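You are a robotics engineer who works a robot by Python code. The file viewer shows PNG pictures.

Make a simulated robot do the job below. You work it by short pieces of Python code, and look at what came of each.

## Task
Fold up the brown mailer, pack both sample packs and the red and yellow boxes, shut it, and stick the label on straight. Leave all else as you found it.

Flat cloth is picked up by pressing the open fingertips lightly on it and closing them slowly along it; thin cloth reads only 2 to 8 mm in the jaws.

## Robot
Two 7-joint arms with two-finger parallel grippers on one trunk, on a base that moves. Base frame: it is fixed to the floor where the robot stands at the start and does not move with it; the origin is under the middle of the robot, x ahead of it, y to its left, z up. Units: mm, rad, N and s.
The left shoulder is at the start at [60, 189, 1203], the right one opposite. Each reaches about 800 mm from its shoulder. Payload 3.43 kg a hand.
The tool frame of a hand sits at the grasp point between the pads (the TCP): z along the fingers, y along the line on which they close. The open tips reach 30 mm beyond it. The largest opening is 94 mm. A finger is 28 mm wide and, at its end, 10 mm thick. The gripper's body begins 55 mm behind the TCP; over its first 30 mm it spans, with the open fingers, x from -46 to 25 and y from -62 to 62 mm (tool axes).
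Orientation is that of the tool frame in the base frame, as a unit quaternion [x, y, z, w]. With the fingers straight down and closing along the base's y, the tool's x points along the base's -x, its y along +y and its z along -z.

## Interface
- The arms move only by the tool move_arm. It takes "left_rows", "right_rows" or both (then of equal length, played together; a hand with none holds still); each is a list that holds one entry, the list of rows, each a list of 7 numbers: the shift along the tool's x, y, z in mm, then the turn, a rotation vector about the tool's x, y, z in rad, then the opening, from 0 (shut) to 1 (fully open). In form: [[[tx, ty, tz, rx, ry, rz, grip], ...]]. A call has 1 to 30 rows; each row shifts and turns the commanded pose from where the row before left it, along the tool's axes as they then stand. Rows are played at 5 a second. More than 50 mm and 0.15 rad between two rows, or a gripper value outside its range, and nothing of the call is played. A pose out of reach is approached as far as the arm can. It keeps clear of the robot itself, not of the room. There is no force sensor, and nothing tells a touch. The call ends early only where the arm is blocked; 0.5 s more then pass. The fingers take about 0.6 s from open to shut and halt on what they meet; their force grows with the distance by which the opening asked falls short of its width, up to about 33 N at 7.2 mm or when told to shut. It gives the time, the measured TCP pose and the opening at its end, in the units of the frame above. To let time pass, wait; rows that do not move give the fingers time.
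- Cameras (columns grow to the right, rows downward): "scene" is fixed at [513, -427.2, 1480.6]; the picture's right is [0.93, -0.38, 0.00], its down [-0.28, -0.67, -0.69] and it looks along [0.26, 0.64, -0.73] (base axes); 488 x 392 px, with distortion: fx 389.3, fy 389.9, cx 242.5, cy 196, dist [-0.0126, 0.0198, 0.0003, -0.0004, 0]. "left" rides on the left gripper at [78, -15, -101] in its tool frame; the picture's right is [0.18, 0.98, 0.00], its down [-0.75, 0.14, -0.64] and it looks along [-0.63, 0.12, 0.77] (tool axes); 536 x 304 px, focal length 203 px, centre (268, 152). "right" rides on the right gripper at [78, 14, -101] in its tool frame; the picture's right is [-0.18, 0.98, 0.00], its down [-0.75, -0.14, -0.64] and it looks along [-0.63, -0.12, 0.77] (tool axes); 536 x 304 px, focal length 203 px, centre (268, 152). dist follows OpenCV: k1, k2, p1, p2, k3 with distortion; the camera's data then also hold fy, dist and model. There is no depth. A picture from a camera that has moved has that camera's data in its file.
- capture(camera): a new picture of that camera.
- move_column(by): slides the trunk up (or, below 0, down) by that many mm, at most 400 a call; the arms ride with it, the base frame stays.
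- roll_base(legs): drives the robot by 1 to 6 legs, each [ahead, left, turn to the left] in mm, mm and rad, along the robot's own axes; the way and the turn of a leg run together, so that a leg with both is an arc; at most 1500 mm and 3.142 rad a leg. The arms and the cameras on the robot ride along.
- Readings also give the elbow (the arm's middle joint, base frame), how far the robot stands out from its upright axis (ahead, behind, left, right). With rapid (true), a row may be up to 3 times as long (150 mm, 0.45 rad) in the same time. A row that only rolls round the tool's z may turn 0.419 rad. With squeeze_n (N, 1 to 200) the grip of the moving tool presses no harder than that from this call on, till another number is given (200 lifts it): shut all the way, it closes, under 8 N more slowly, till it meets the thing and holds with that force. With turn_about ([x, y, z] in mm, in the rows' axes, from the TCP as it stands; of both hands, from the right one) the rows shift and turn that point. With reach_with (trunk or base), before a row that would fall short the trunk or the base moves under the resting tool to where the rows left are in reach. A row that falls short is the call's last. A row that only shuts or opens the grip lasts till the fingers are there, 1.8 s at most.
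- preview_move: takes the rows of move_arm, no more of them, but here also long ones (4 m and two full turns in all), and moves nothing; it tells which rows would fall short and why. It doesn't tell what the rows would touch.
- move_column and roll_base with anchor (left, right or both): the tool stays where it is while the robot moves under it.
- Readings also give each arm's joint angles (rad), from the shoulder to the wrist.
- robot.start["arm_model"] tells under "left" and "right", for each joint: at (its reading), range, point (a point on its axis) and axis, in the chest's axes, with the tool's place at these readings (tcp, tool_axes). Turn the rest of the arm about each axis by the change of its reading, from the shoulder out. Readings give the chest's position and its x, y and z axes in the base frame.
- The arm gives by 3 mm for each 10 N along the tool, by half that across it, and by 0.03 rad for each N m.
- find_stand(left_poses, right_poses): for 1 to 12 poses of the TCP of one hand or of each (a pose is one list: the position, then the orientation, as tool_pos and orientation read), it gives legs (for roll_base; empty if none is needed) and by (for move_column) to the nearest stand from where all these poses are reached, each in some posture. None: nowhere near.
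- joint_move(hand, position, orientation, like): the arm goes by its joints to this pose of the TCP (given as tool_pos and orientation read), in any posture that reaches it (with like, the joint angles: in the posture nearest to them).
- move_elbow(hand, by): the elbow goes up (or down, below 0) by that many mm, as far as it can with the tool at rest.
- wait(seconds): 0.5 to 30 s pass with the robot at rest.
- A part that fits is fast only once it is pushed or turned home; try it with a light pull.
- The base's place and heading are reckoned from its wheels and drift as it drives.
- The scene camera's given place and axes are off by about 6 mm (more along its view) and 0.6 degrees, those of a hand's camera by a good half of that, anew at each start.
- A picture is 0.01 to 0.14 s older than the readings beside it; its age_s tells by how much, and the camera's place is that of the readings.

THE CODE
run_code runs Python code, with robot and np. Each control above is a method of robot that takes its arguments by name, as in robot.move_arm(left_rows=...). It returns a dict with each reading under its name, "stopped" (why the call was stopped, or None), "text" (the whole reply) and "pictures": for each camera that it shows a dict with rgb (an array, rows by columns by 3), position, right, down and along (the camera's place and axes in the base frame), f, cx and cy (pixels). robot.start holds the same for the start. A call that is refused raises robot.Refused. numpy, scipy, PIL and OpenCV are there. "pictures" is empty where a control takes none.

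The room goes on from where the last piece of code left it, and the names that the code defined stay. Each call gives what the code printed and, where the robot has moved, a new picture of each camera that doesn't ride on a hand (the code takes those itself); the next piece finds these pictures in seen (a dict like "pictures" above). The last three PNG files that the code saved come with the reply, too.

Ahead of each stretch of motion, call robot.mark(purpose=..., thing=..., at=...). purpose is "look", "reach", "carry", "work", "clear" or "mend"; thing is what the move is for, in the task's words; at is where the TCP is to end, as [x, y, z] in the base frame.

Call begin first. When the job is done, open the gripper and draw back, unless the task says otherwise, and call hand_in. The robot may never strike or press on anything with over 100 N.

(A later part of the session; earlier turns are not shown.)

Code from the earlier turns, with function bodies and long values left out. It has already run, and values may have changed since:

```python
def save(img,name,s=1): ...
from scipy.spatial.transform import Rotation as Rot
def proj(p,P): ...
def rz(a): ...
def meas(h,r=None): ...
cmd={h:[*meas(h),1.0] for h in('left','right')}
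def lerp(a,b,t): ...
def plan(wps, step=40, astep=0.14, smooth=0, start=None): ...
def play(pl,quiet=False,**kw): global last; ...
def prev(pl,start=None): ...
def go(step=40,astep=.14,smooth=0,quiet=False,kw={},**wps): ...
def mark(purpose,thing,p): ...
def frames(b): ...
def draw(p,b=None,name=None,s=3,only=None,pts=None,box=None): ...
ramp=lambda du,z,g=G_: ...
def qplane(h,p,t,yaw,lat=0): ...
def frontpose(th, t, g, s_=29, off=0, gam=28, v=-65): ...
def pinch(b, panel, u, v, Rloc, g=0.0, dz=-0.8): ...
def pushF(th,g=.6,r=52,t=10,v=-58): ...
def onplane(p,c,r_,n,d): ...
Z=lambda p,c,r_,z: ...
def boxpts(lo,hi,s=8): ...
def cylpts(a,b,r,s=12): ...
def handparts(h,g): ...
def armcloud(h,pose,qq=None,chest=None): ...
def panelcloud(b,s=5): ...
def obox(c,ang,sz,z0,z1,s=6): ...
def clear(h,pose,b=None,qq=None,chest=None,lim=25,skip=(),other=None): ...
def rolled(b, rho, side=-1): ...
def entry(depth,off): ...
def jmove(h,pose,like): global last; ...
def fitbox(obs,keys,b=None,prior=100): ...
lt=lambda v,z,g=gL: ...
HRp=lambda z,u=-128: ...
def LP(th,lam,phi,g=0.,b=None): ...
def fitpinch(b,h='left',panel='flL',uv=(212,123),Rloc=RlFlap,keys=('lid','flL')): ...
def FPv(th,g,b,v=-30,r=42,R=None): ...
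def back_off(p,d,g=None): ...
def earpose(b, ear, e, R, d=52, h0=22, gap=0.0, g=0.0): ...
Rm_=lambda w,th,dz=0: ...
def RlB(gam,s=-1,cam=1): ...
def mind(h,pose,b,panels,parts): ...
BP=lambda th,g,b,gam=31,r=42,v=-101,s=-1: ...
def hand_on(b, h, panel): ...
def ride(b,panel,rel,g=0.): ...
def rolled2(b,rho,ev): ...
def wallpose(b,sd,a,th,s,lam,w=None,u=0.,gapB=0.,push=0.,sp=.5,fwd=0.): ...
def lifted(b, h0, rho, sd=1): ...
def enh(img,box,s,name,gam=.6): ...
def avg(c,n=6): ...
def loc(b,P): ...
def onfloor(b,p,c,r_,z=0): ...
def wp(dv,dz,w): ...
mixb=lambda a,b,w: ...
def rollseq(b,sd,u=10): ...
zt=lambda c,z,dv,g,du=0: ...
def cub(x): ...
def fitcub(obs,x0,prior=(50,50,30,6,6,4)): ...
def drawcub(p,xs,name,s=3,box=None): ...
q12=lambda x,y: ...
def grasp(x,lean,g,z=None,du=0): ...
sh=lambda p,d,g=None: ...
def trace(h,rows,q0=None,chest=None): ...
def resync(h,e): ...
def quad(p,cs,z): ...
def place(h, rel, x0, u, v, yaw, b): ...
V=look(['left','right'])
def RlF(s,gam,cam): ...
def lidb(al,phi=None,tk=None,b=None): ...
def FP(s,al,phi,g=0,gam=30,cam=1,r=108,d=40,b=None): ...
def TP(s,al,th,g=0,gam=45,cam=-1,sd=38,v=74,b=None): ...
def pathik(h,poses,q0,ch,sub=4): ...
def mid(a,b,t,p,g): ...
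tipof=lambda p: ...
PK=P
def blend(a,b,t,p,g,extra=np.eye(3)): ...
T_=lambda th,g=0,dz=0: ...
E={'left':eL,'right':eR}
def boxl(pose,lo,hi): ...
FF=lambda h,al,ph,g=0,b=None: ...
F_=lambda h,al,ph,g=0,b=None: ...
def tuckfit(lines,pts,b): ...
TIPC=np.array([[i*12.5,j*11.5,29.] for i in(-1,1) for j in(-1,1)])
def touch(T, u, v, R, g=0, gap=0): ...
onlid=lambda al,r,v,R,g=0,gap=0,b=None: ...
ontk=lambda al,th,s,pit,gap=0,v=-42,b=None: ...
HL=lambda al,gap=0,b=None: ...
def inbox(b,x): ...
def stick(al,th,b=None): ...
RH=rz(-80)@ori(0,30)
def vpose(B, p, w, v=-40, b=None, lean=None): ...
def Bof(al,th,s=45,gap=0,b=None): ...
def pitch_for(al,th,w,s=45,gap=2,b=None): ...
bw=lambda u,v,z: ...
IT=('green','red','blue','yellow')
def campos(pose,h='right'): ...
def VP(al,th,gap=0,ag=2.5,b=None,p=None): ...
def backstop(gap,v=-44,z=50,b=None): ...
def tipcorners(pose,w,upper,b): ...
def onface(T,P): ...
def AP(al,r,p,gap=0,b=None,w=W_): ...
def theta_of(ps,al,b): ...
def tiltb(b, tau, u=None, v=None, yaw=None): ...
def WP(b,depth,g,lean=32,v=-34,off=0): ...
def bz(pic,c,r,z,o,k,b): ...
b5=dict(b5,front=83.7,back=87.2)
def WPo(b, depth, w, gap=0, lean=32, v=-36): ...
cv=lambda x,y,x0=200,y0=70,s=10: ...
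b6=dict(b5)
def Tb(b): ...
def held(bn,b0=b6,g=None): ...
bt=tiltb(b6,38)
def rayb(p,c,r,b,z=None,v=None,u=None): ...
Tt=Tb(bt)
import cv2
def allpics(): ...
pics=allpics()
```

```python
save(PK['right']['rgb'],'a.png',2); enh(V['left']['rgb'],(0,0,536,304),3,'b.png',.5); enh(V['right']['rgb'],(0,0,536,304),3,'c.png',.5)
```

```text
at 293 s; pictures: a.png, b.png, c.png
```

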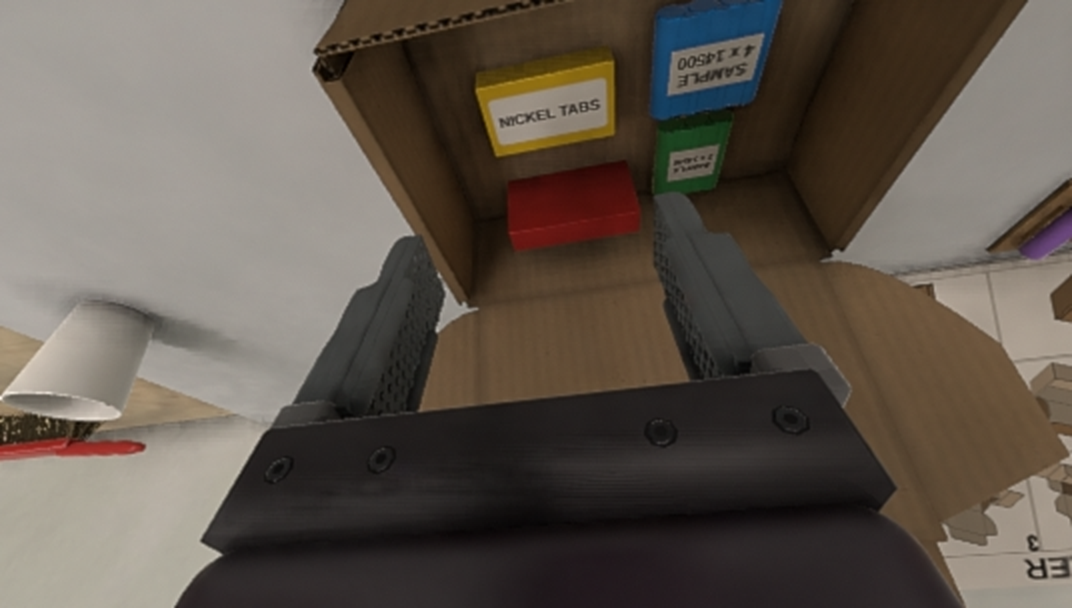

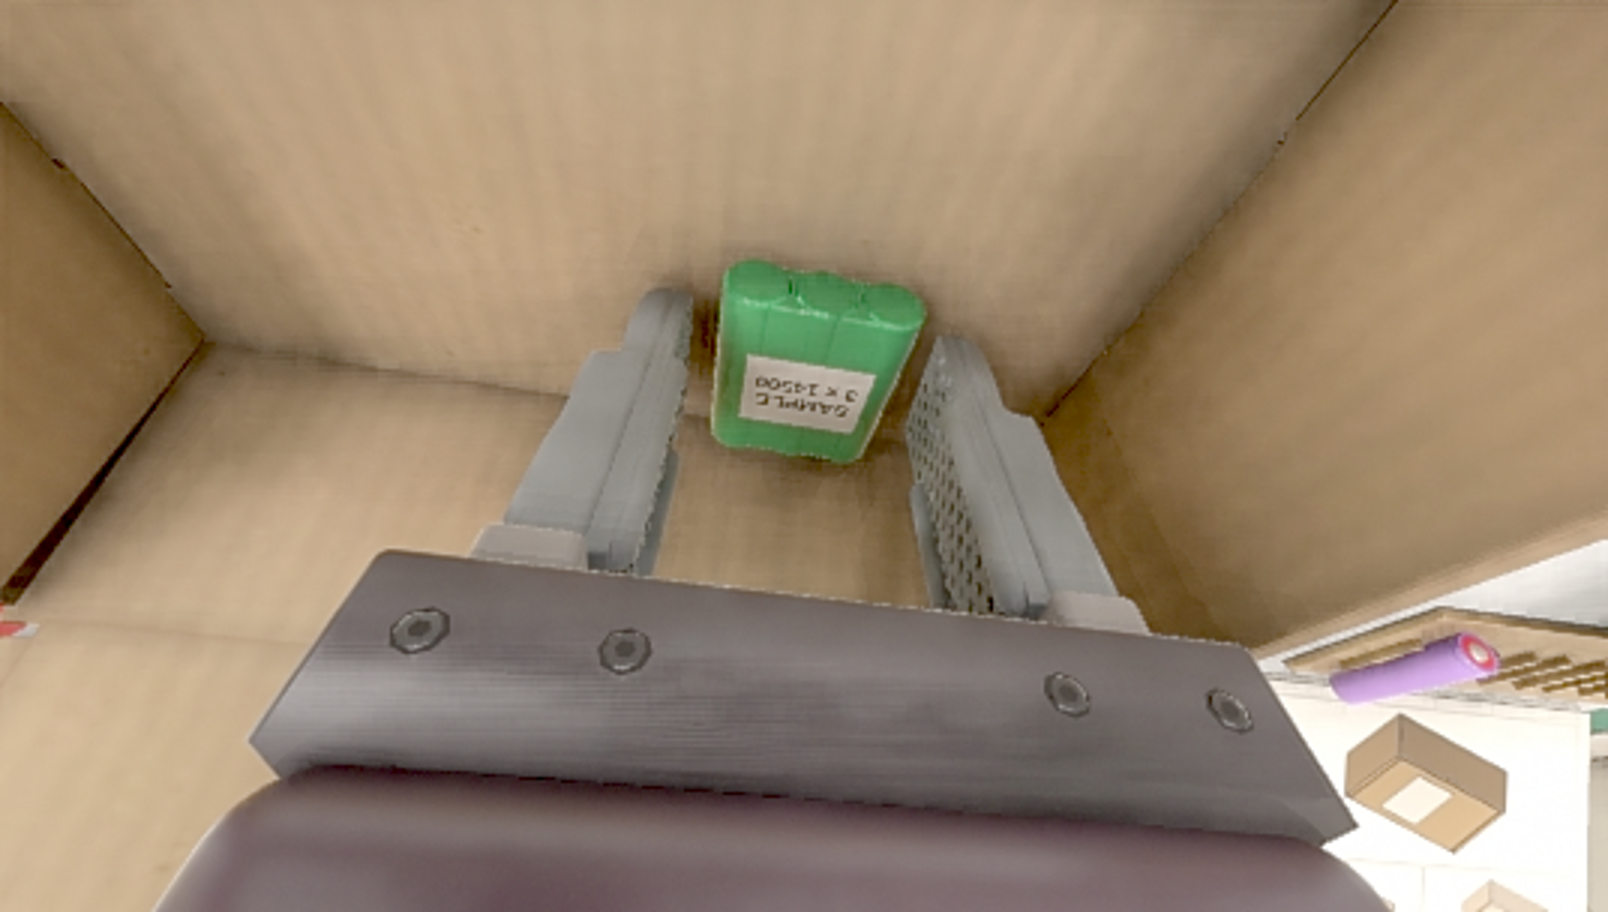

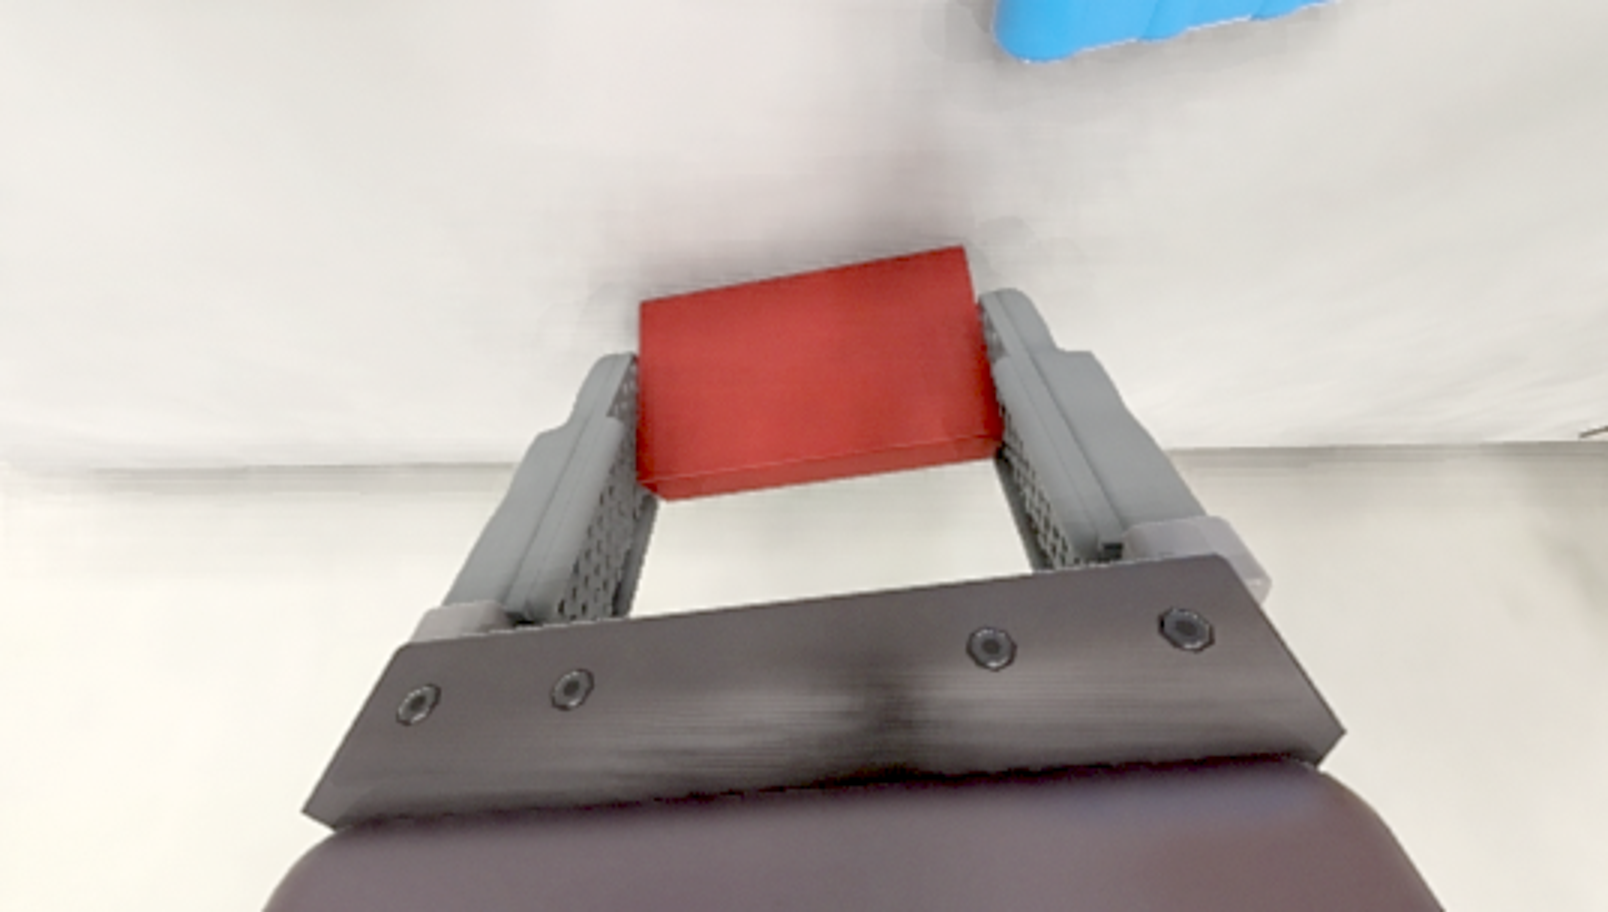

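```python
EL=np.array([-3.8,-0.5,-1.4])
vb=Tt[:3,1]
RT=Rot.from_rotvec(vb*np.radians(18)).as_matrix()@rz(10)@RH
bt2=dict(bt); bt2['back']=85.5
h1=onlid(2.9,120,72,RT,0,9,bt2); h2=onlid(0,120,72,RT,0,1,bt2)
print(inbox(bt,tipof(h1)).round(0),inbox(bt,tipof(h2)).round(0),inbox(bt,campos(h1,'left')).round(0))
print(clear('left',h1,bt,skip=IT,other=armcloud('right',cmd['right'])))
pl=plan({'left':[sh(h1,-EL)]},step=25); r=prev(pl)
if 'every row' in r['text']:
    mark('reach','mailer lid',h1[0]); play(pl)
    plf=avg('left',8); pr=avg('right',3)
    save(plf['rgb'],'left.png',3); save(pr['rgb'],'right.png',3)
    c,r_=np.ravel(proj(plf,(Tt@[-60,110,76,1])[:3])); x0,y0=int(max(0,c-45)),int(max(0,r_-35)); print(x0,y0)
    enh(plf['rgb'],(x0,y0,x0+90,y0+70),14,'a.png',.4)
```

```text
[-37.  72.  97.] [-38.  72.  83.] [-64. 206. 167.]
finger-lid 10, finger-flL 24
3 rows: every row is in reach
left tcp [-91.  215.8 169.3] err [-2.3 -0.2 -2.9] rot [0.3 0.1 0.3] w 0.0 q [ 0.16  0.79  0.31  1.53 -2.33 -0.89  1.2 ]
right tcp [-83.   79.5 171. ] err [-5.1 -1.   1.5] rot [-0.1  0.2  0.2] w 2.2 q [-0.24  1.46 -0.16  0.82 -2.71 -1.67  1.41]
176 34
at 294 s; pictures: scene, left.png, right.png, a.png
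```

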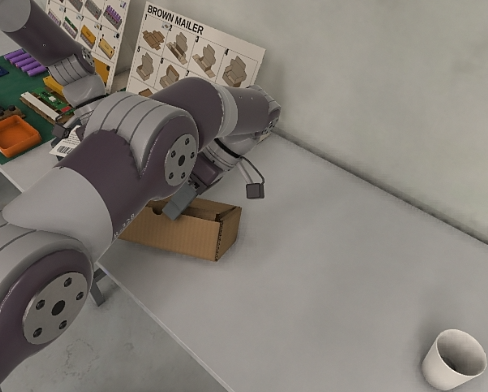

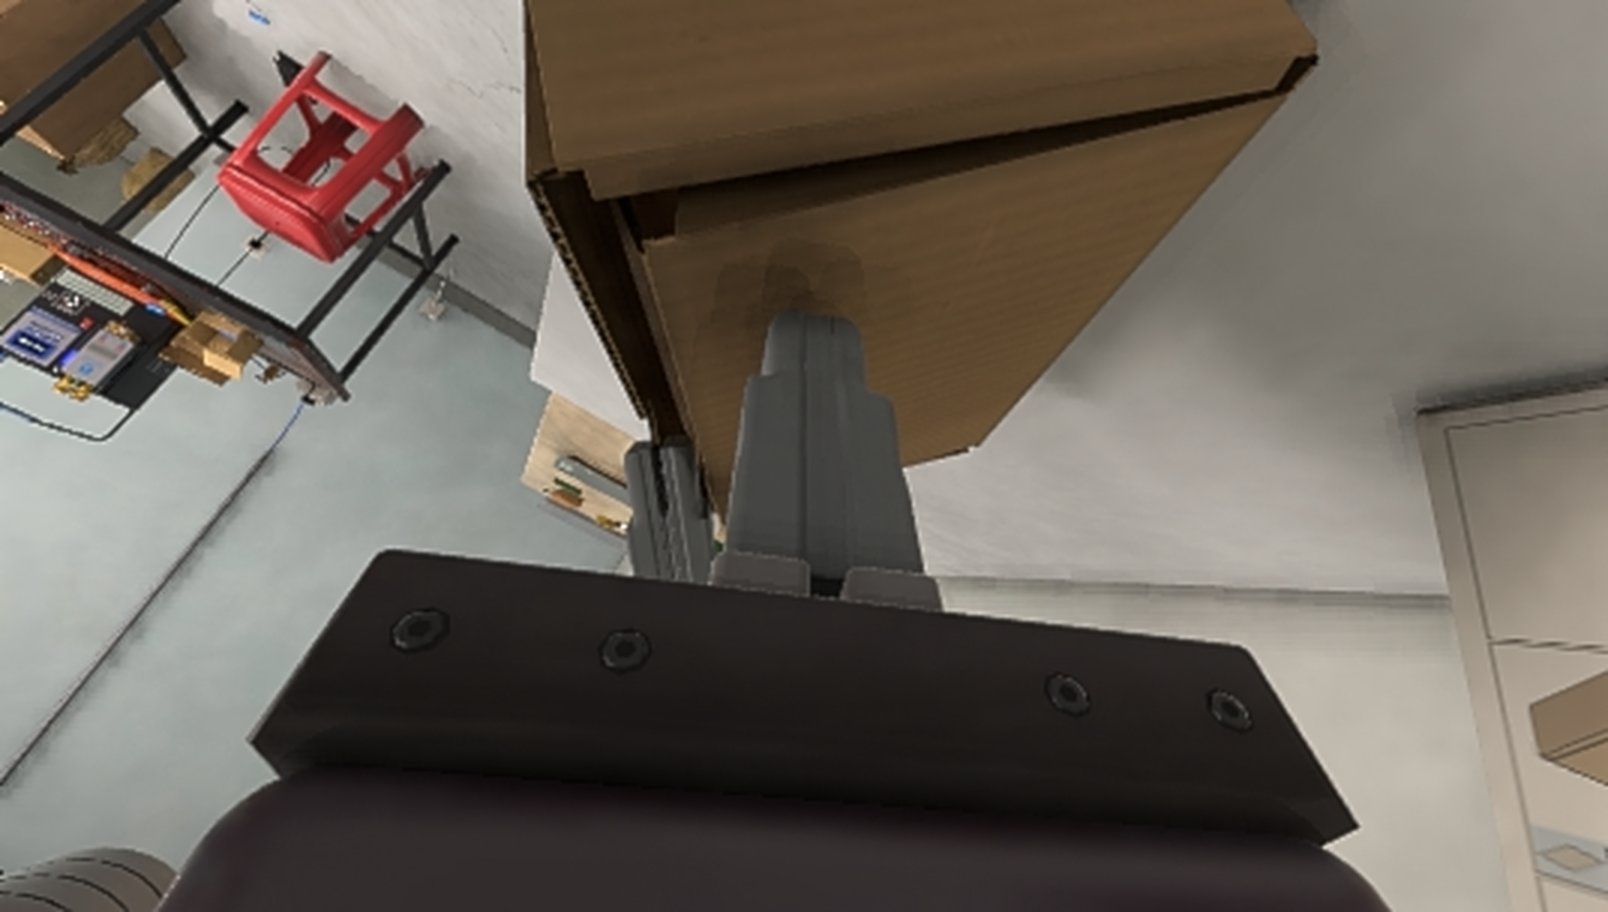

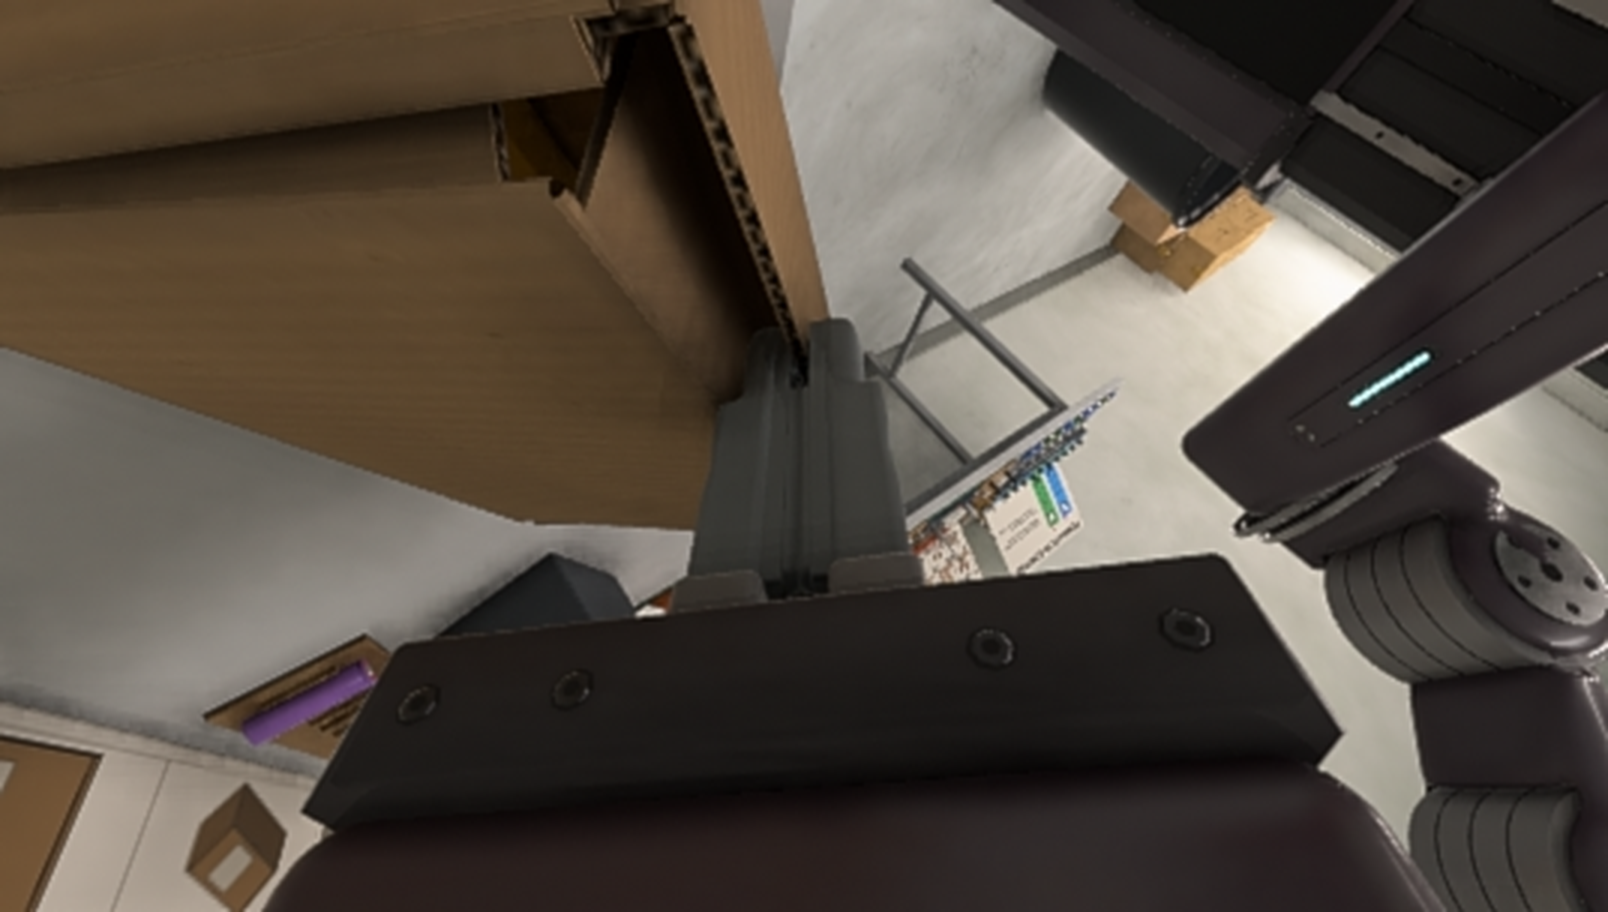

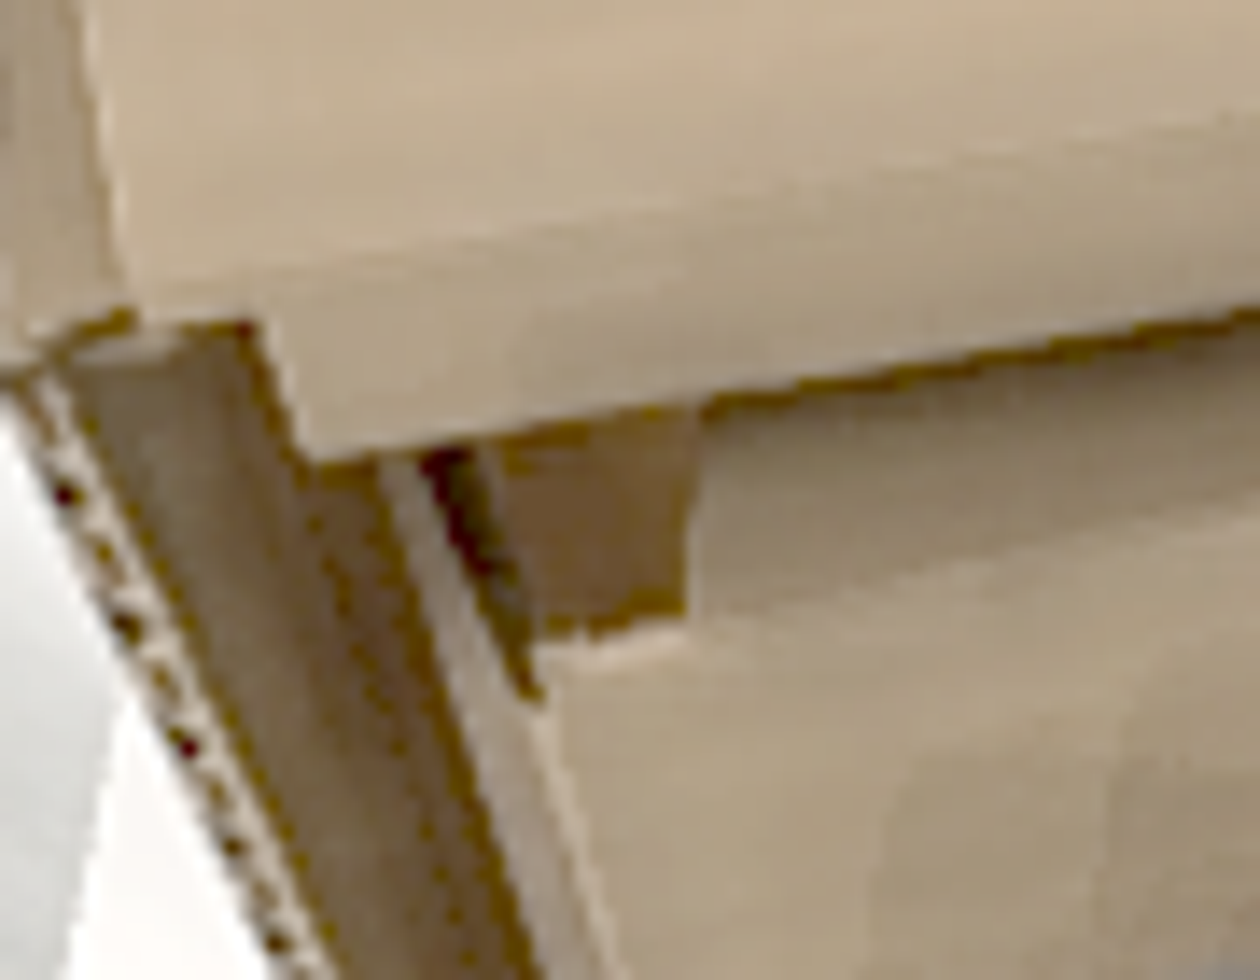

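```python
EL=np.array([-2.6,-0.2,-2.6])
mark('work','mailer lid',h2[0]); go(left=[sh(h2,-EL)],step=4)
plf=avg('left',3); pr=avg('right',3)
save(plf['rgb'],'left.png',3); save(pr['rgb'],'right.png',3)
Pm,Rm=meas('left'); print(inbox(bt,Pm+Rm[:,2]*30).round(1))
```

```text
left tcp [-100.3  212.5  162.4] err [-1.6  1.1 -0.3] rot [ 0.1 -0.3  0. ] w 0.0 q [ 0.15  0.78  0.34  1.56 -2.29 -0.86  1.15]
right tcp [-83.2  78.  172.3] err [-5.4 -2.4  2.8] rot [-0.5 -0.   0.8] w 2.2 q [-0.24  1.46 -0.16  0.83 -2.72 -1.66  1.41]
[-38.6  72.7  85.4]
at 295 s; pictures: scene, left.png, right.png
```

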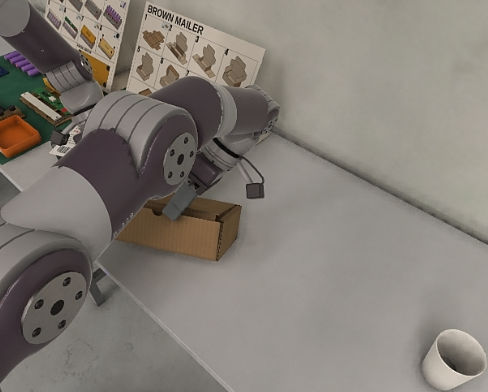

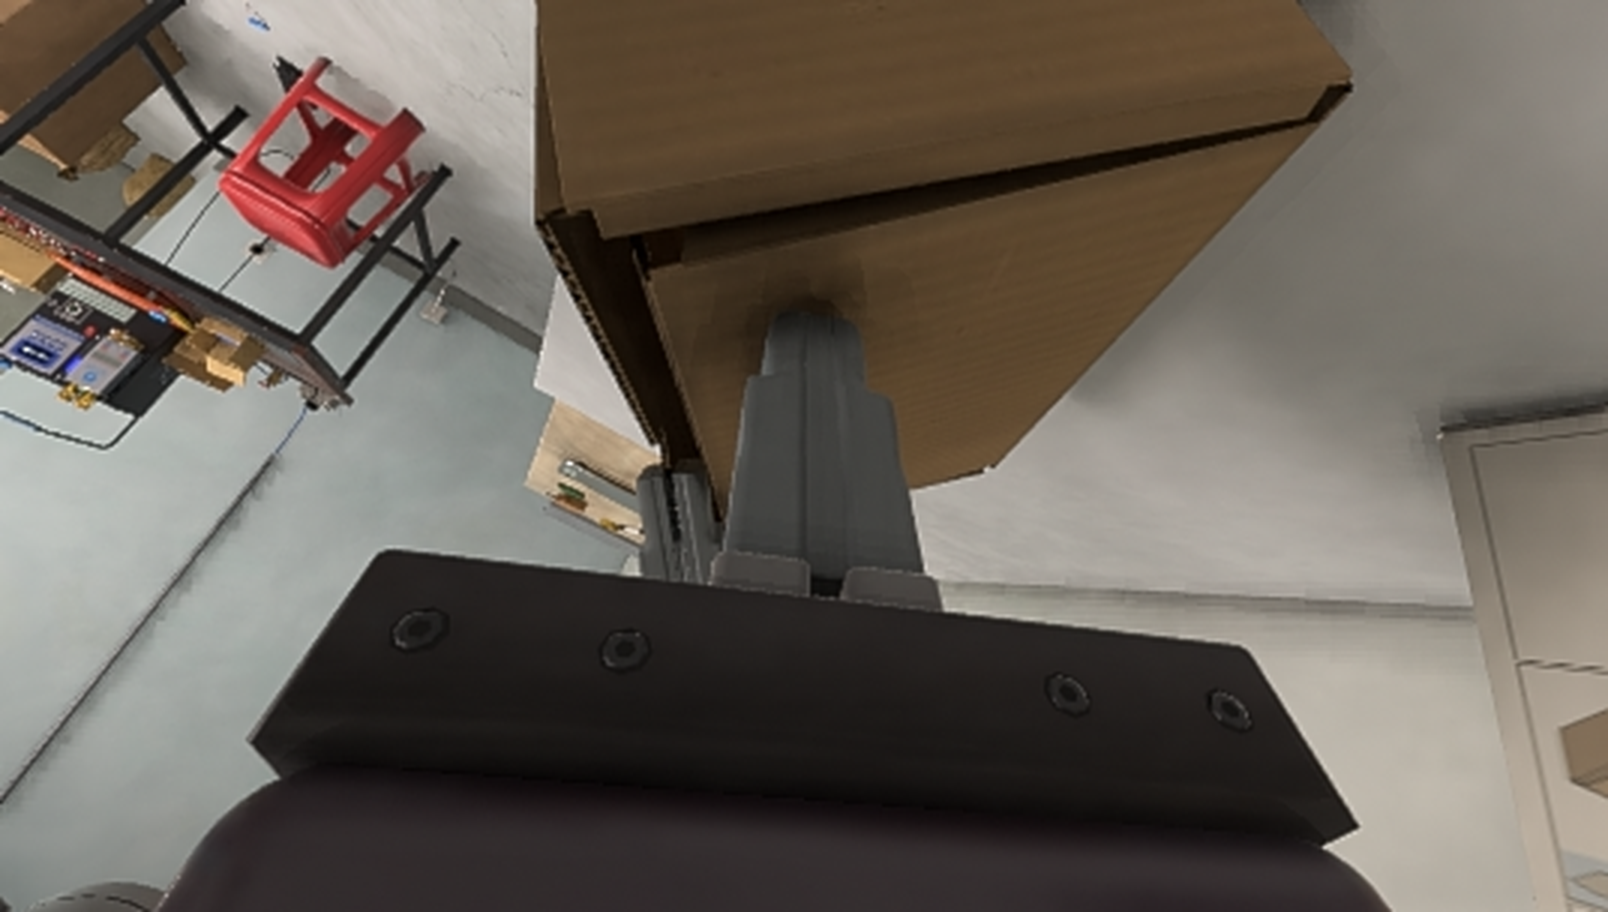

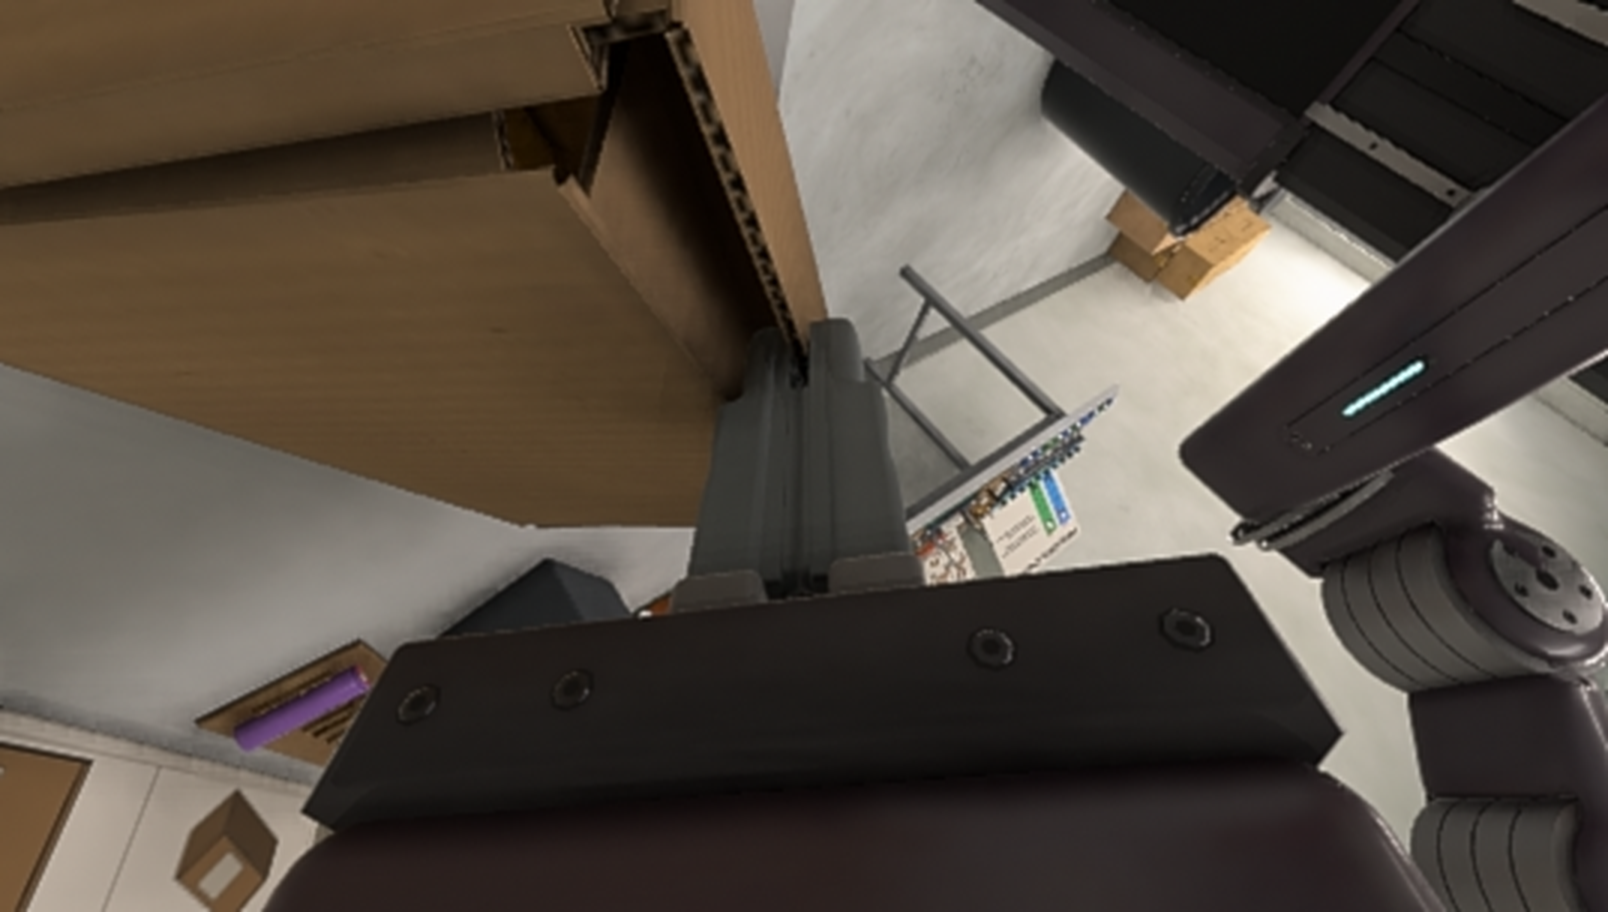

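```python
key=[(38,b6['u'],b6['v'],26),(28,b6['u'],b6['v'],26),(17,-96,110,20),(8,-76,105,7),(3,-58,101,-6),(0,-55,100,-8)]
bs_=[tiltb(b6,*k) for k in key]
Rs=[RT]+[lerp([np.zeros(3),RT,0],[np.zeros(3),RH,0],t)[1] for t in (.25,.5,.75,.95,1)]
vs=[72,70,66,60,56,55]; gs=[10,16,18,18,14,10]
Ls=[]; Rr=[]
for b_,R_,v_,g_ in zip(bs_,Rs,vs,gs):
    bb=dict(b_); bb['back']=86
    Ls.append(sh(onlid(2,122,v_,R_,0,g_,bb),-E['left'])); Rr.append(held(b_))
Rr[0]=cmd['right']; Rr[-1]=sh(Rr[-1],[0,0,-0.5])
pl=plan({'left':Ls,'right':Rr},step=18,astep=.085,smooth=1); r=prev(pl)
for a,b_ in zip(pl['left'][::3],pl['right'][::3]): print(tipof(a).round(0),tipof(b_).round(0),clear('left',a,None,skip=IT,other=armcloud('right',b_)))
bF=bs_[-1]
```

```text
12 rows: every row is in reach
[-99. 192. 149.] [-102.   86.  144.] 
[-117.  175.  140.] [-128.   73.  118.] 
[-112.  163.  126.] [-138.   72.   95.] 
[-93. 159. 112.] [-137.   81.   78.]
at 295 s; pictures: scene
```

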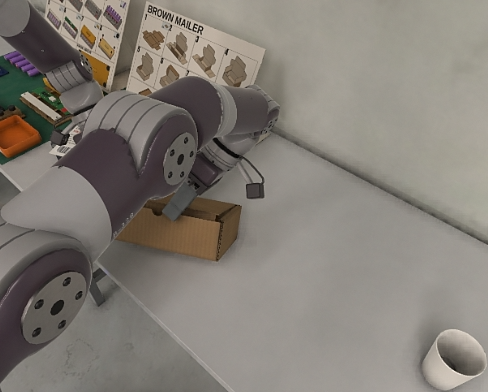

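```python
mark('carry','mailer',pl['right'][-1][0]); play(pl)
plf=avg('left',3); pr=avg('right',3); sc=avg('scene',3)
bb=dict(bF); bb=lidb(2,None,None,bb)
draw(plf,bb,'left.png',only=['front','lid','outL']); draw(pr,bb,'right.png',only=['front','lid','outR'])
draw(sc,bb,'s2.png',s=6,only=['front','lid','outR'],box=(100,150,300,300))
```

```text
left tcp [-89.8 173.8 119. ] err [-2.5  0.9 -2.3] rot [ 0.  -0.3  0. ] w 0.0 q [ 0.02  0.74  0.5   1.54 -2.   -0.57  0.68]
right tcp [-144.7   70.9   91.1] err [-3.9 -2.4  2. ] rot [-0.1  0.1  0.1] w 2.2 q [-0.23  0.72  0.6   1.69 -1.22 -0.51  0.02]
at 298 s; pictures: scene, left.png, right.png, s2.png
```

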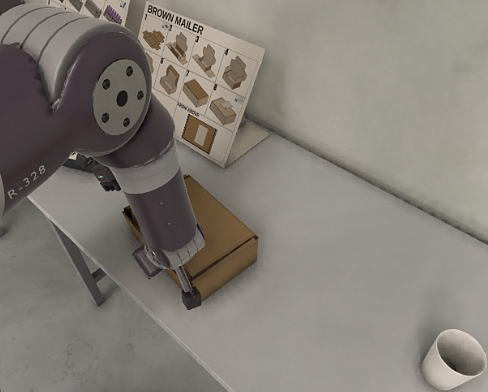

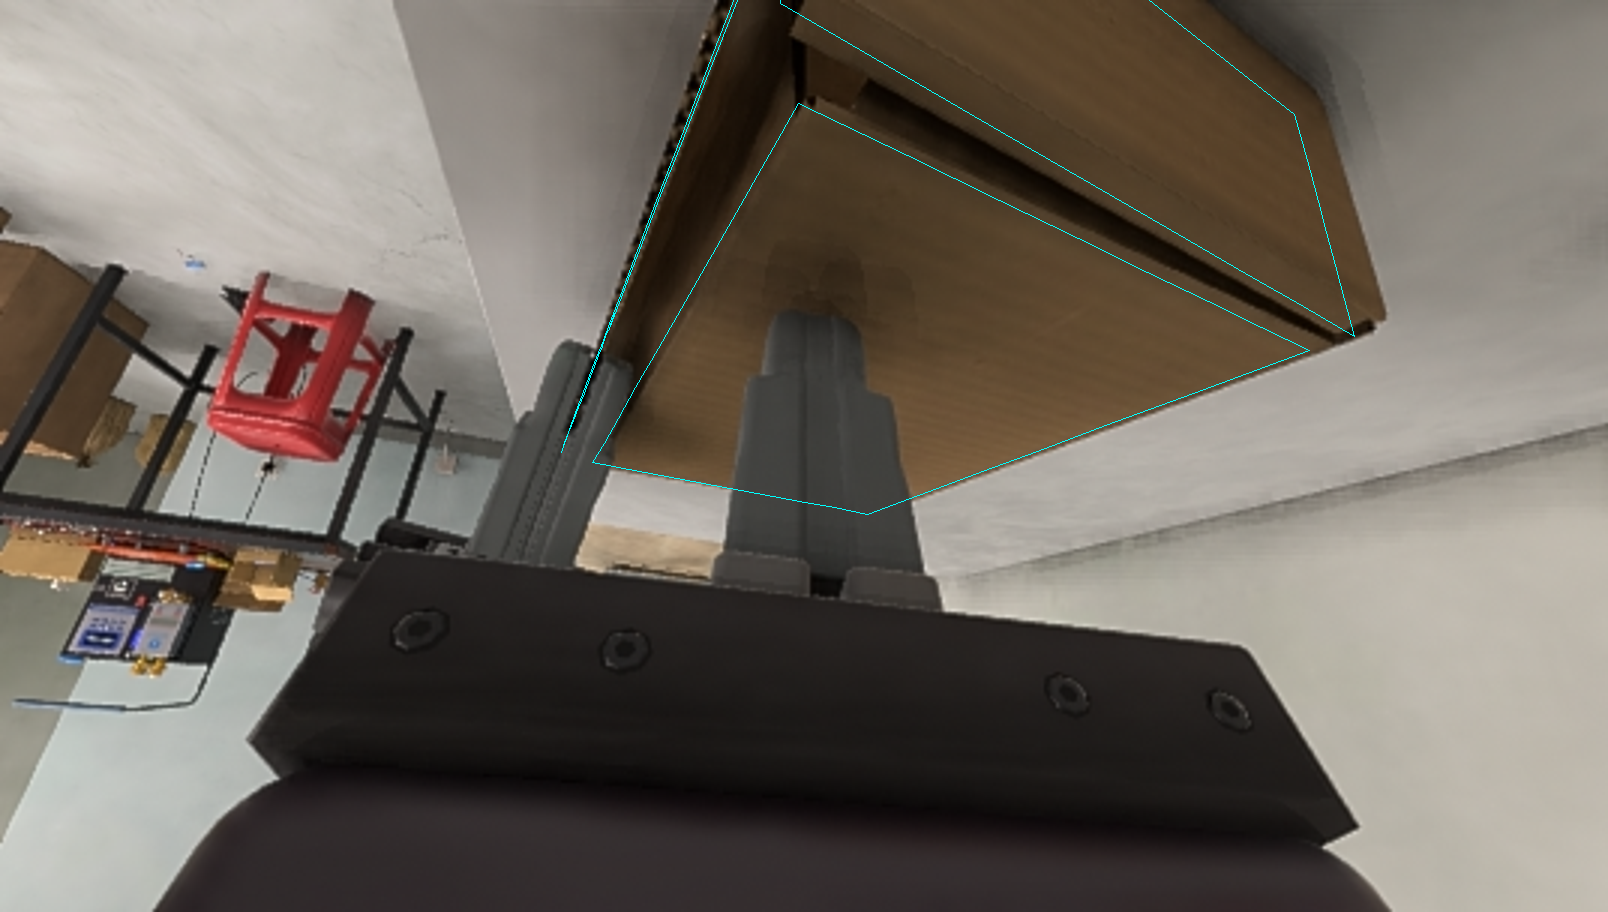

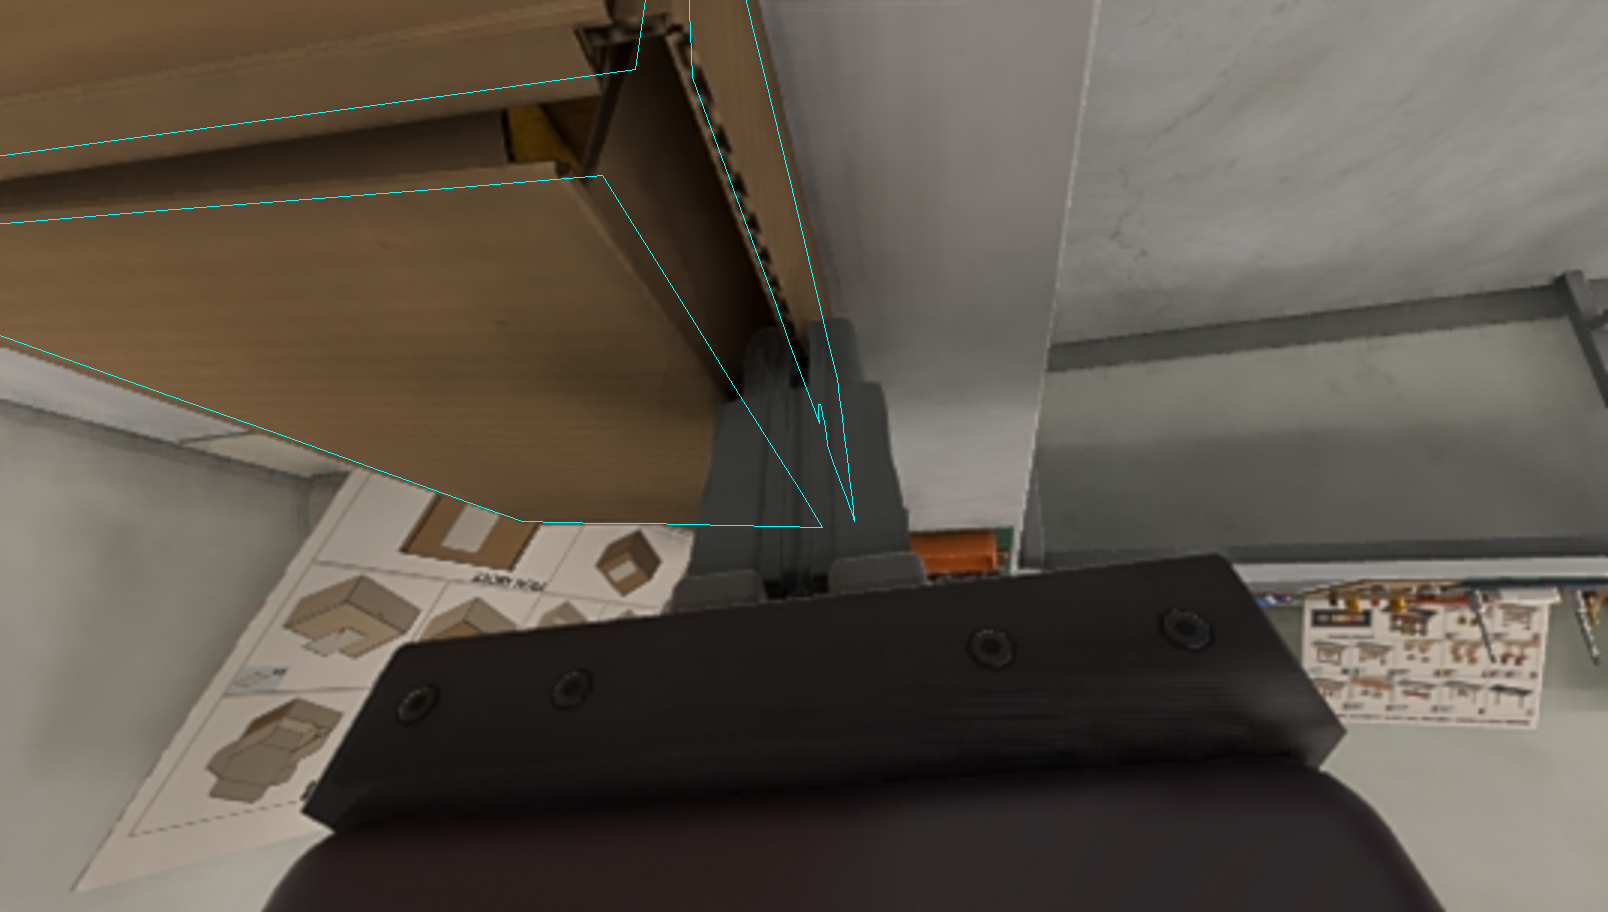

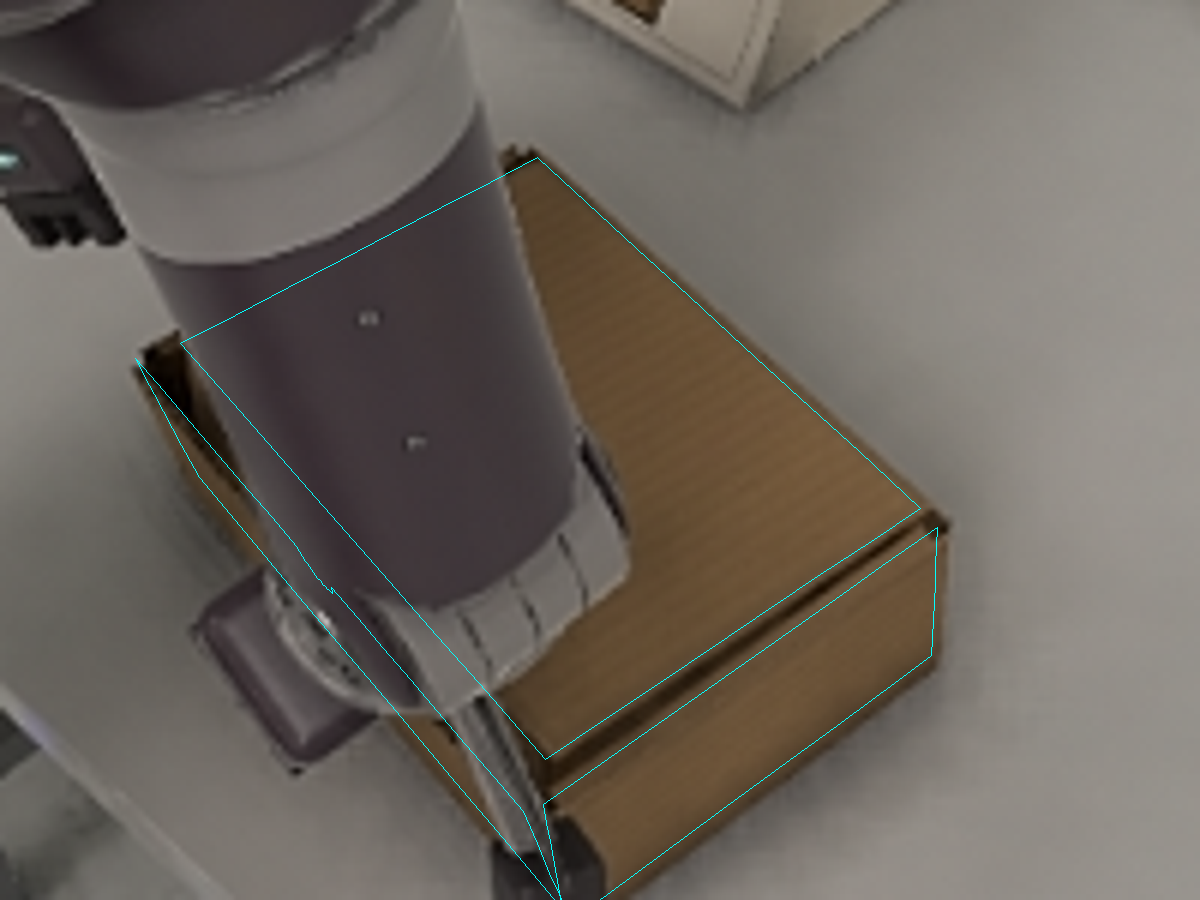

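```python
EL=np.array([-2.5,0.9,-2.3])
b7=dict(bF); b7['back']=86; b7['u']+=1.5
Tf=frames(b7)['front']; dn=Tf[:3,0]; nn=Tf[:3,2]
c0=cmd['right']; o1=sh(c0,-nn*2.6); o1=[o1[0],o1[1],7.5/94]
Lp_=lambda al,gap: sh(onlid(al,122,55,RH,0,gap,b7),-EL)
Rr=[o1,o1,o1,sh(o1,-dn*5),sh(o1,-dn*12),sh(o1,-dn*20-nn*0.5),sh(o1,-dn*30-nn*3),sh(o1,-dn*38-nn*5)]
Ls=[Lp_(2,7),Lp_(2,4),Lp_(1.5,2.5),Lp_(1.3,2.5),Lp_(1.1,2.5),Lp_(.8,2.5),Lp_(.3,2.5),Lp_(0,1.5)]
pl={'left':Ls,'right':Rr}; r=prev(pl); assert 'every row' in r['text']
mark('work','mailer lid',Ls[-1][0]); play(pl)
plf=avg('left',3); pr=avg('right',3); sc=avg('scene',3)
save(plf['rgb'],'left.png',3); save(pr['rgb'],'right.png',3)
Pm,Rm=meas('left'); print('lowest corner z',(Pm+TIPC@Rm.T)[:,2].min().round(1))
```

```text
8 rows: every row is in reach
left tcp [-88.7 174.1 106.7] err [-2.   0.  -1.6] rot [ 0.2 -0.1  0.2] w 0.0 q [ 0.02  0.78  0.51  1.51 -1.99 -0.56  0.66]
right tcp [-156.4   71.5  128.4] err [-4.  -3.4  2.4] rot [-0.2  0.2  0.1] w 7.1 q [-0.24  0.6   0.57  1.82 -1.25 -0.5   0.07]
lowest corner z 75.3
at 300 s; pictures: scene, left.png, right.png
```

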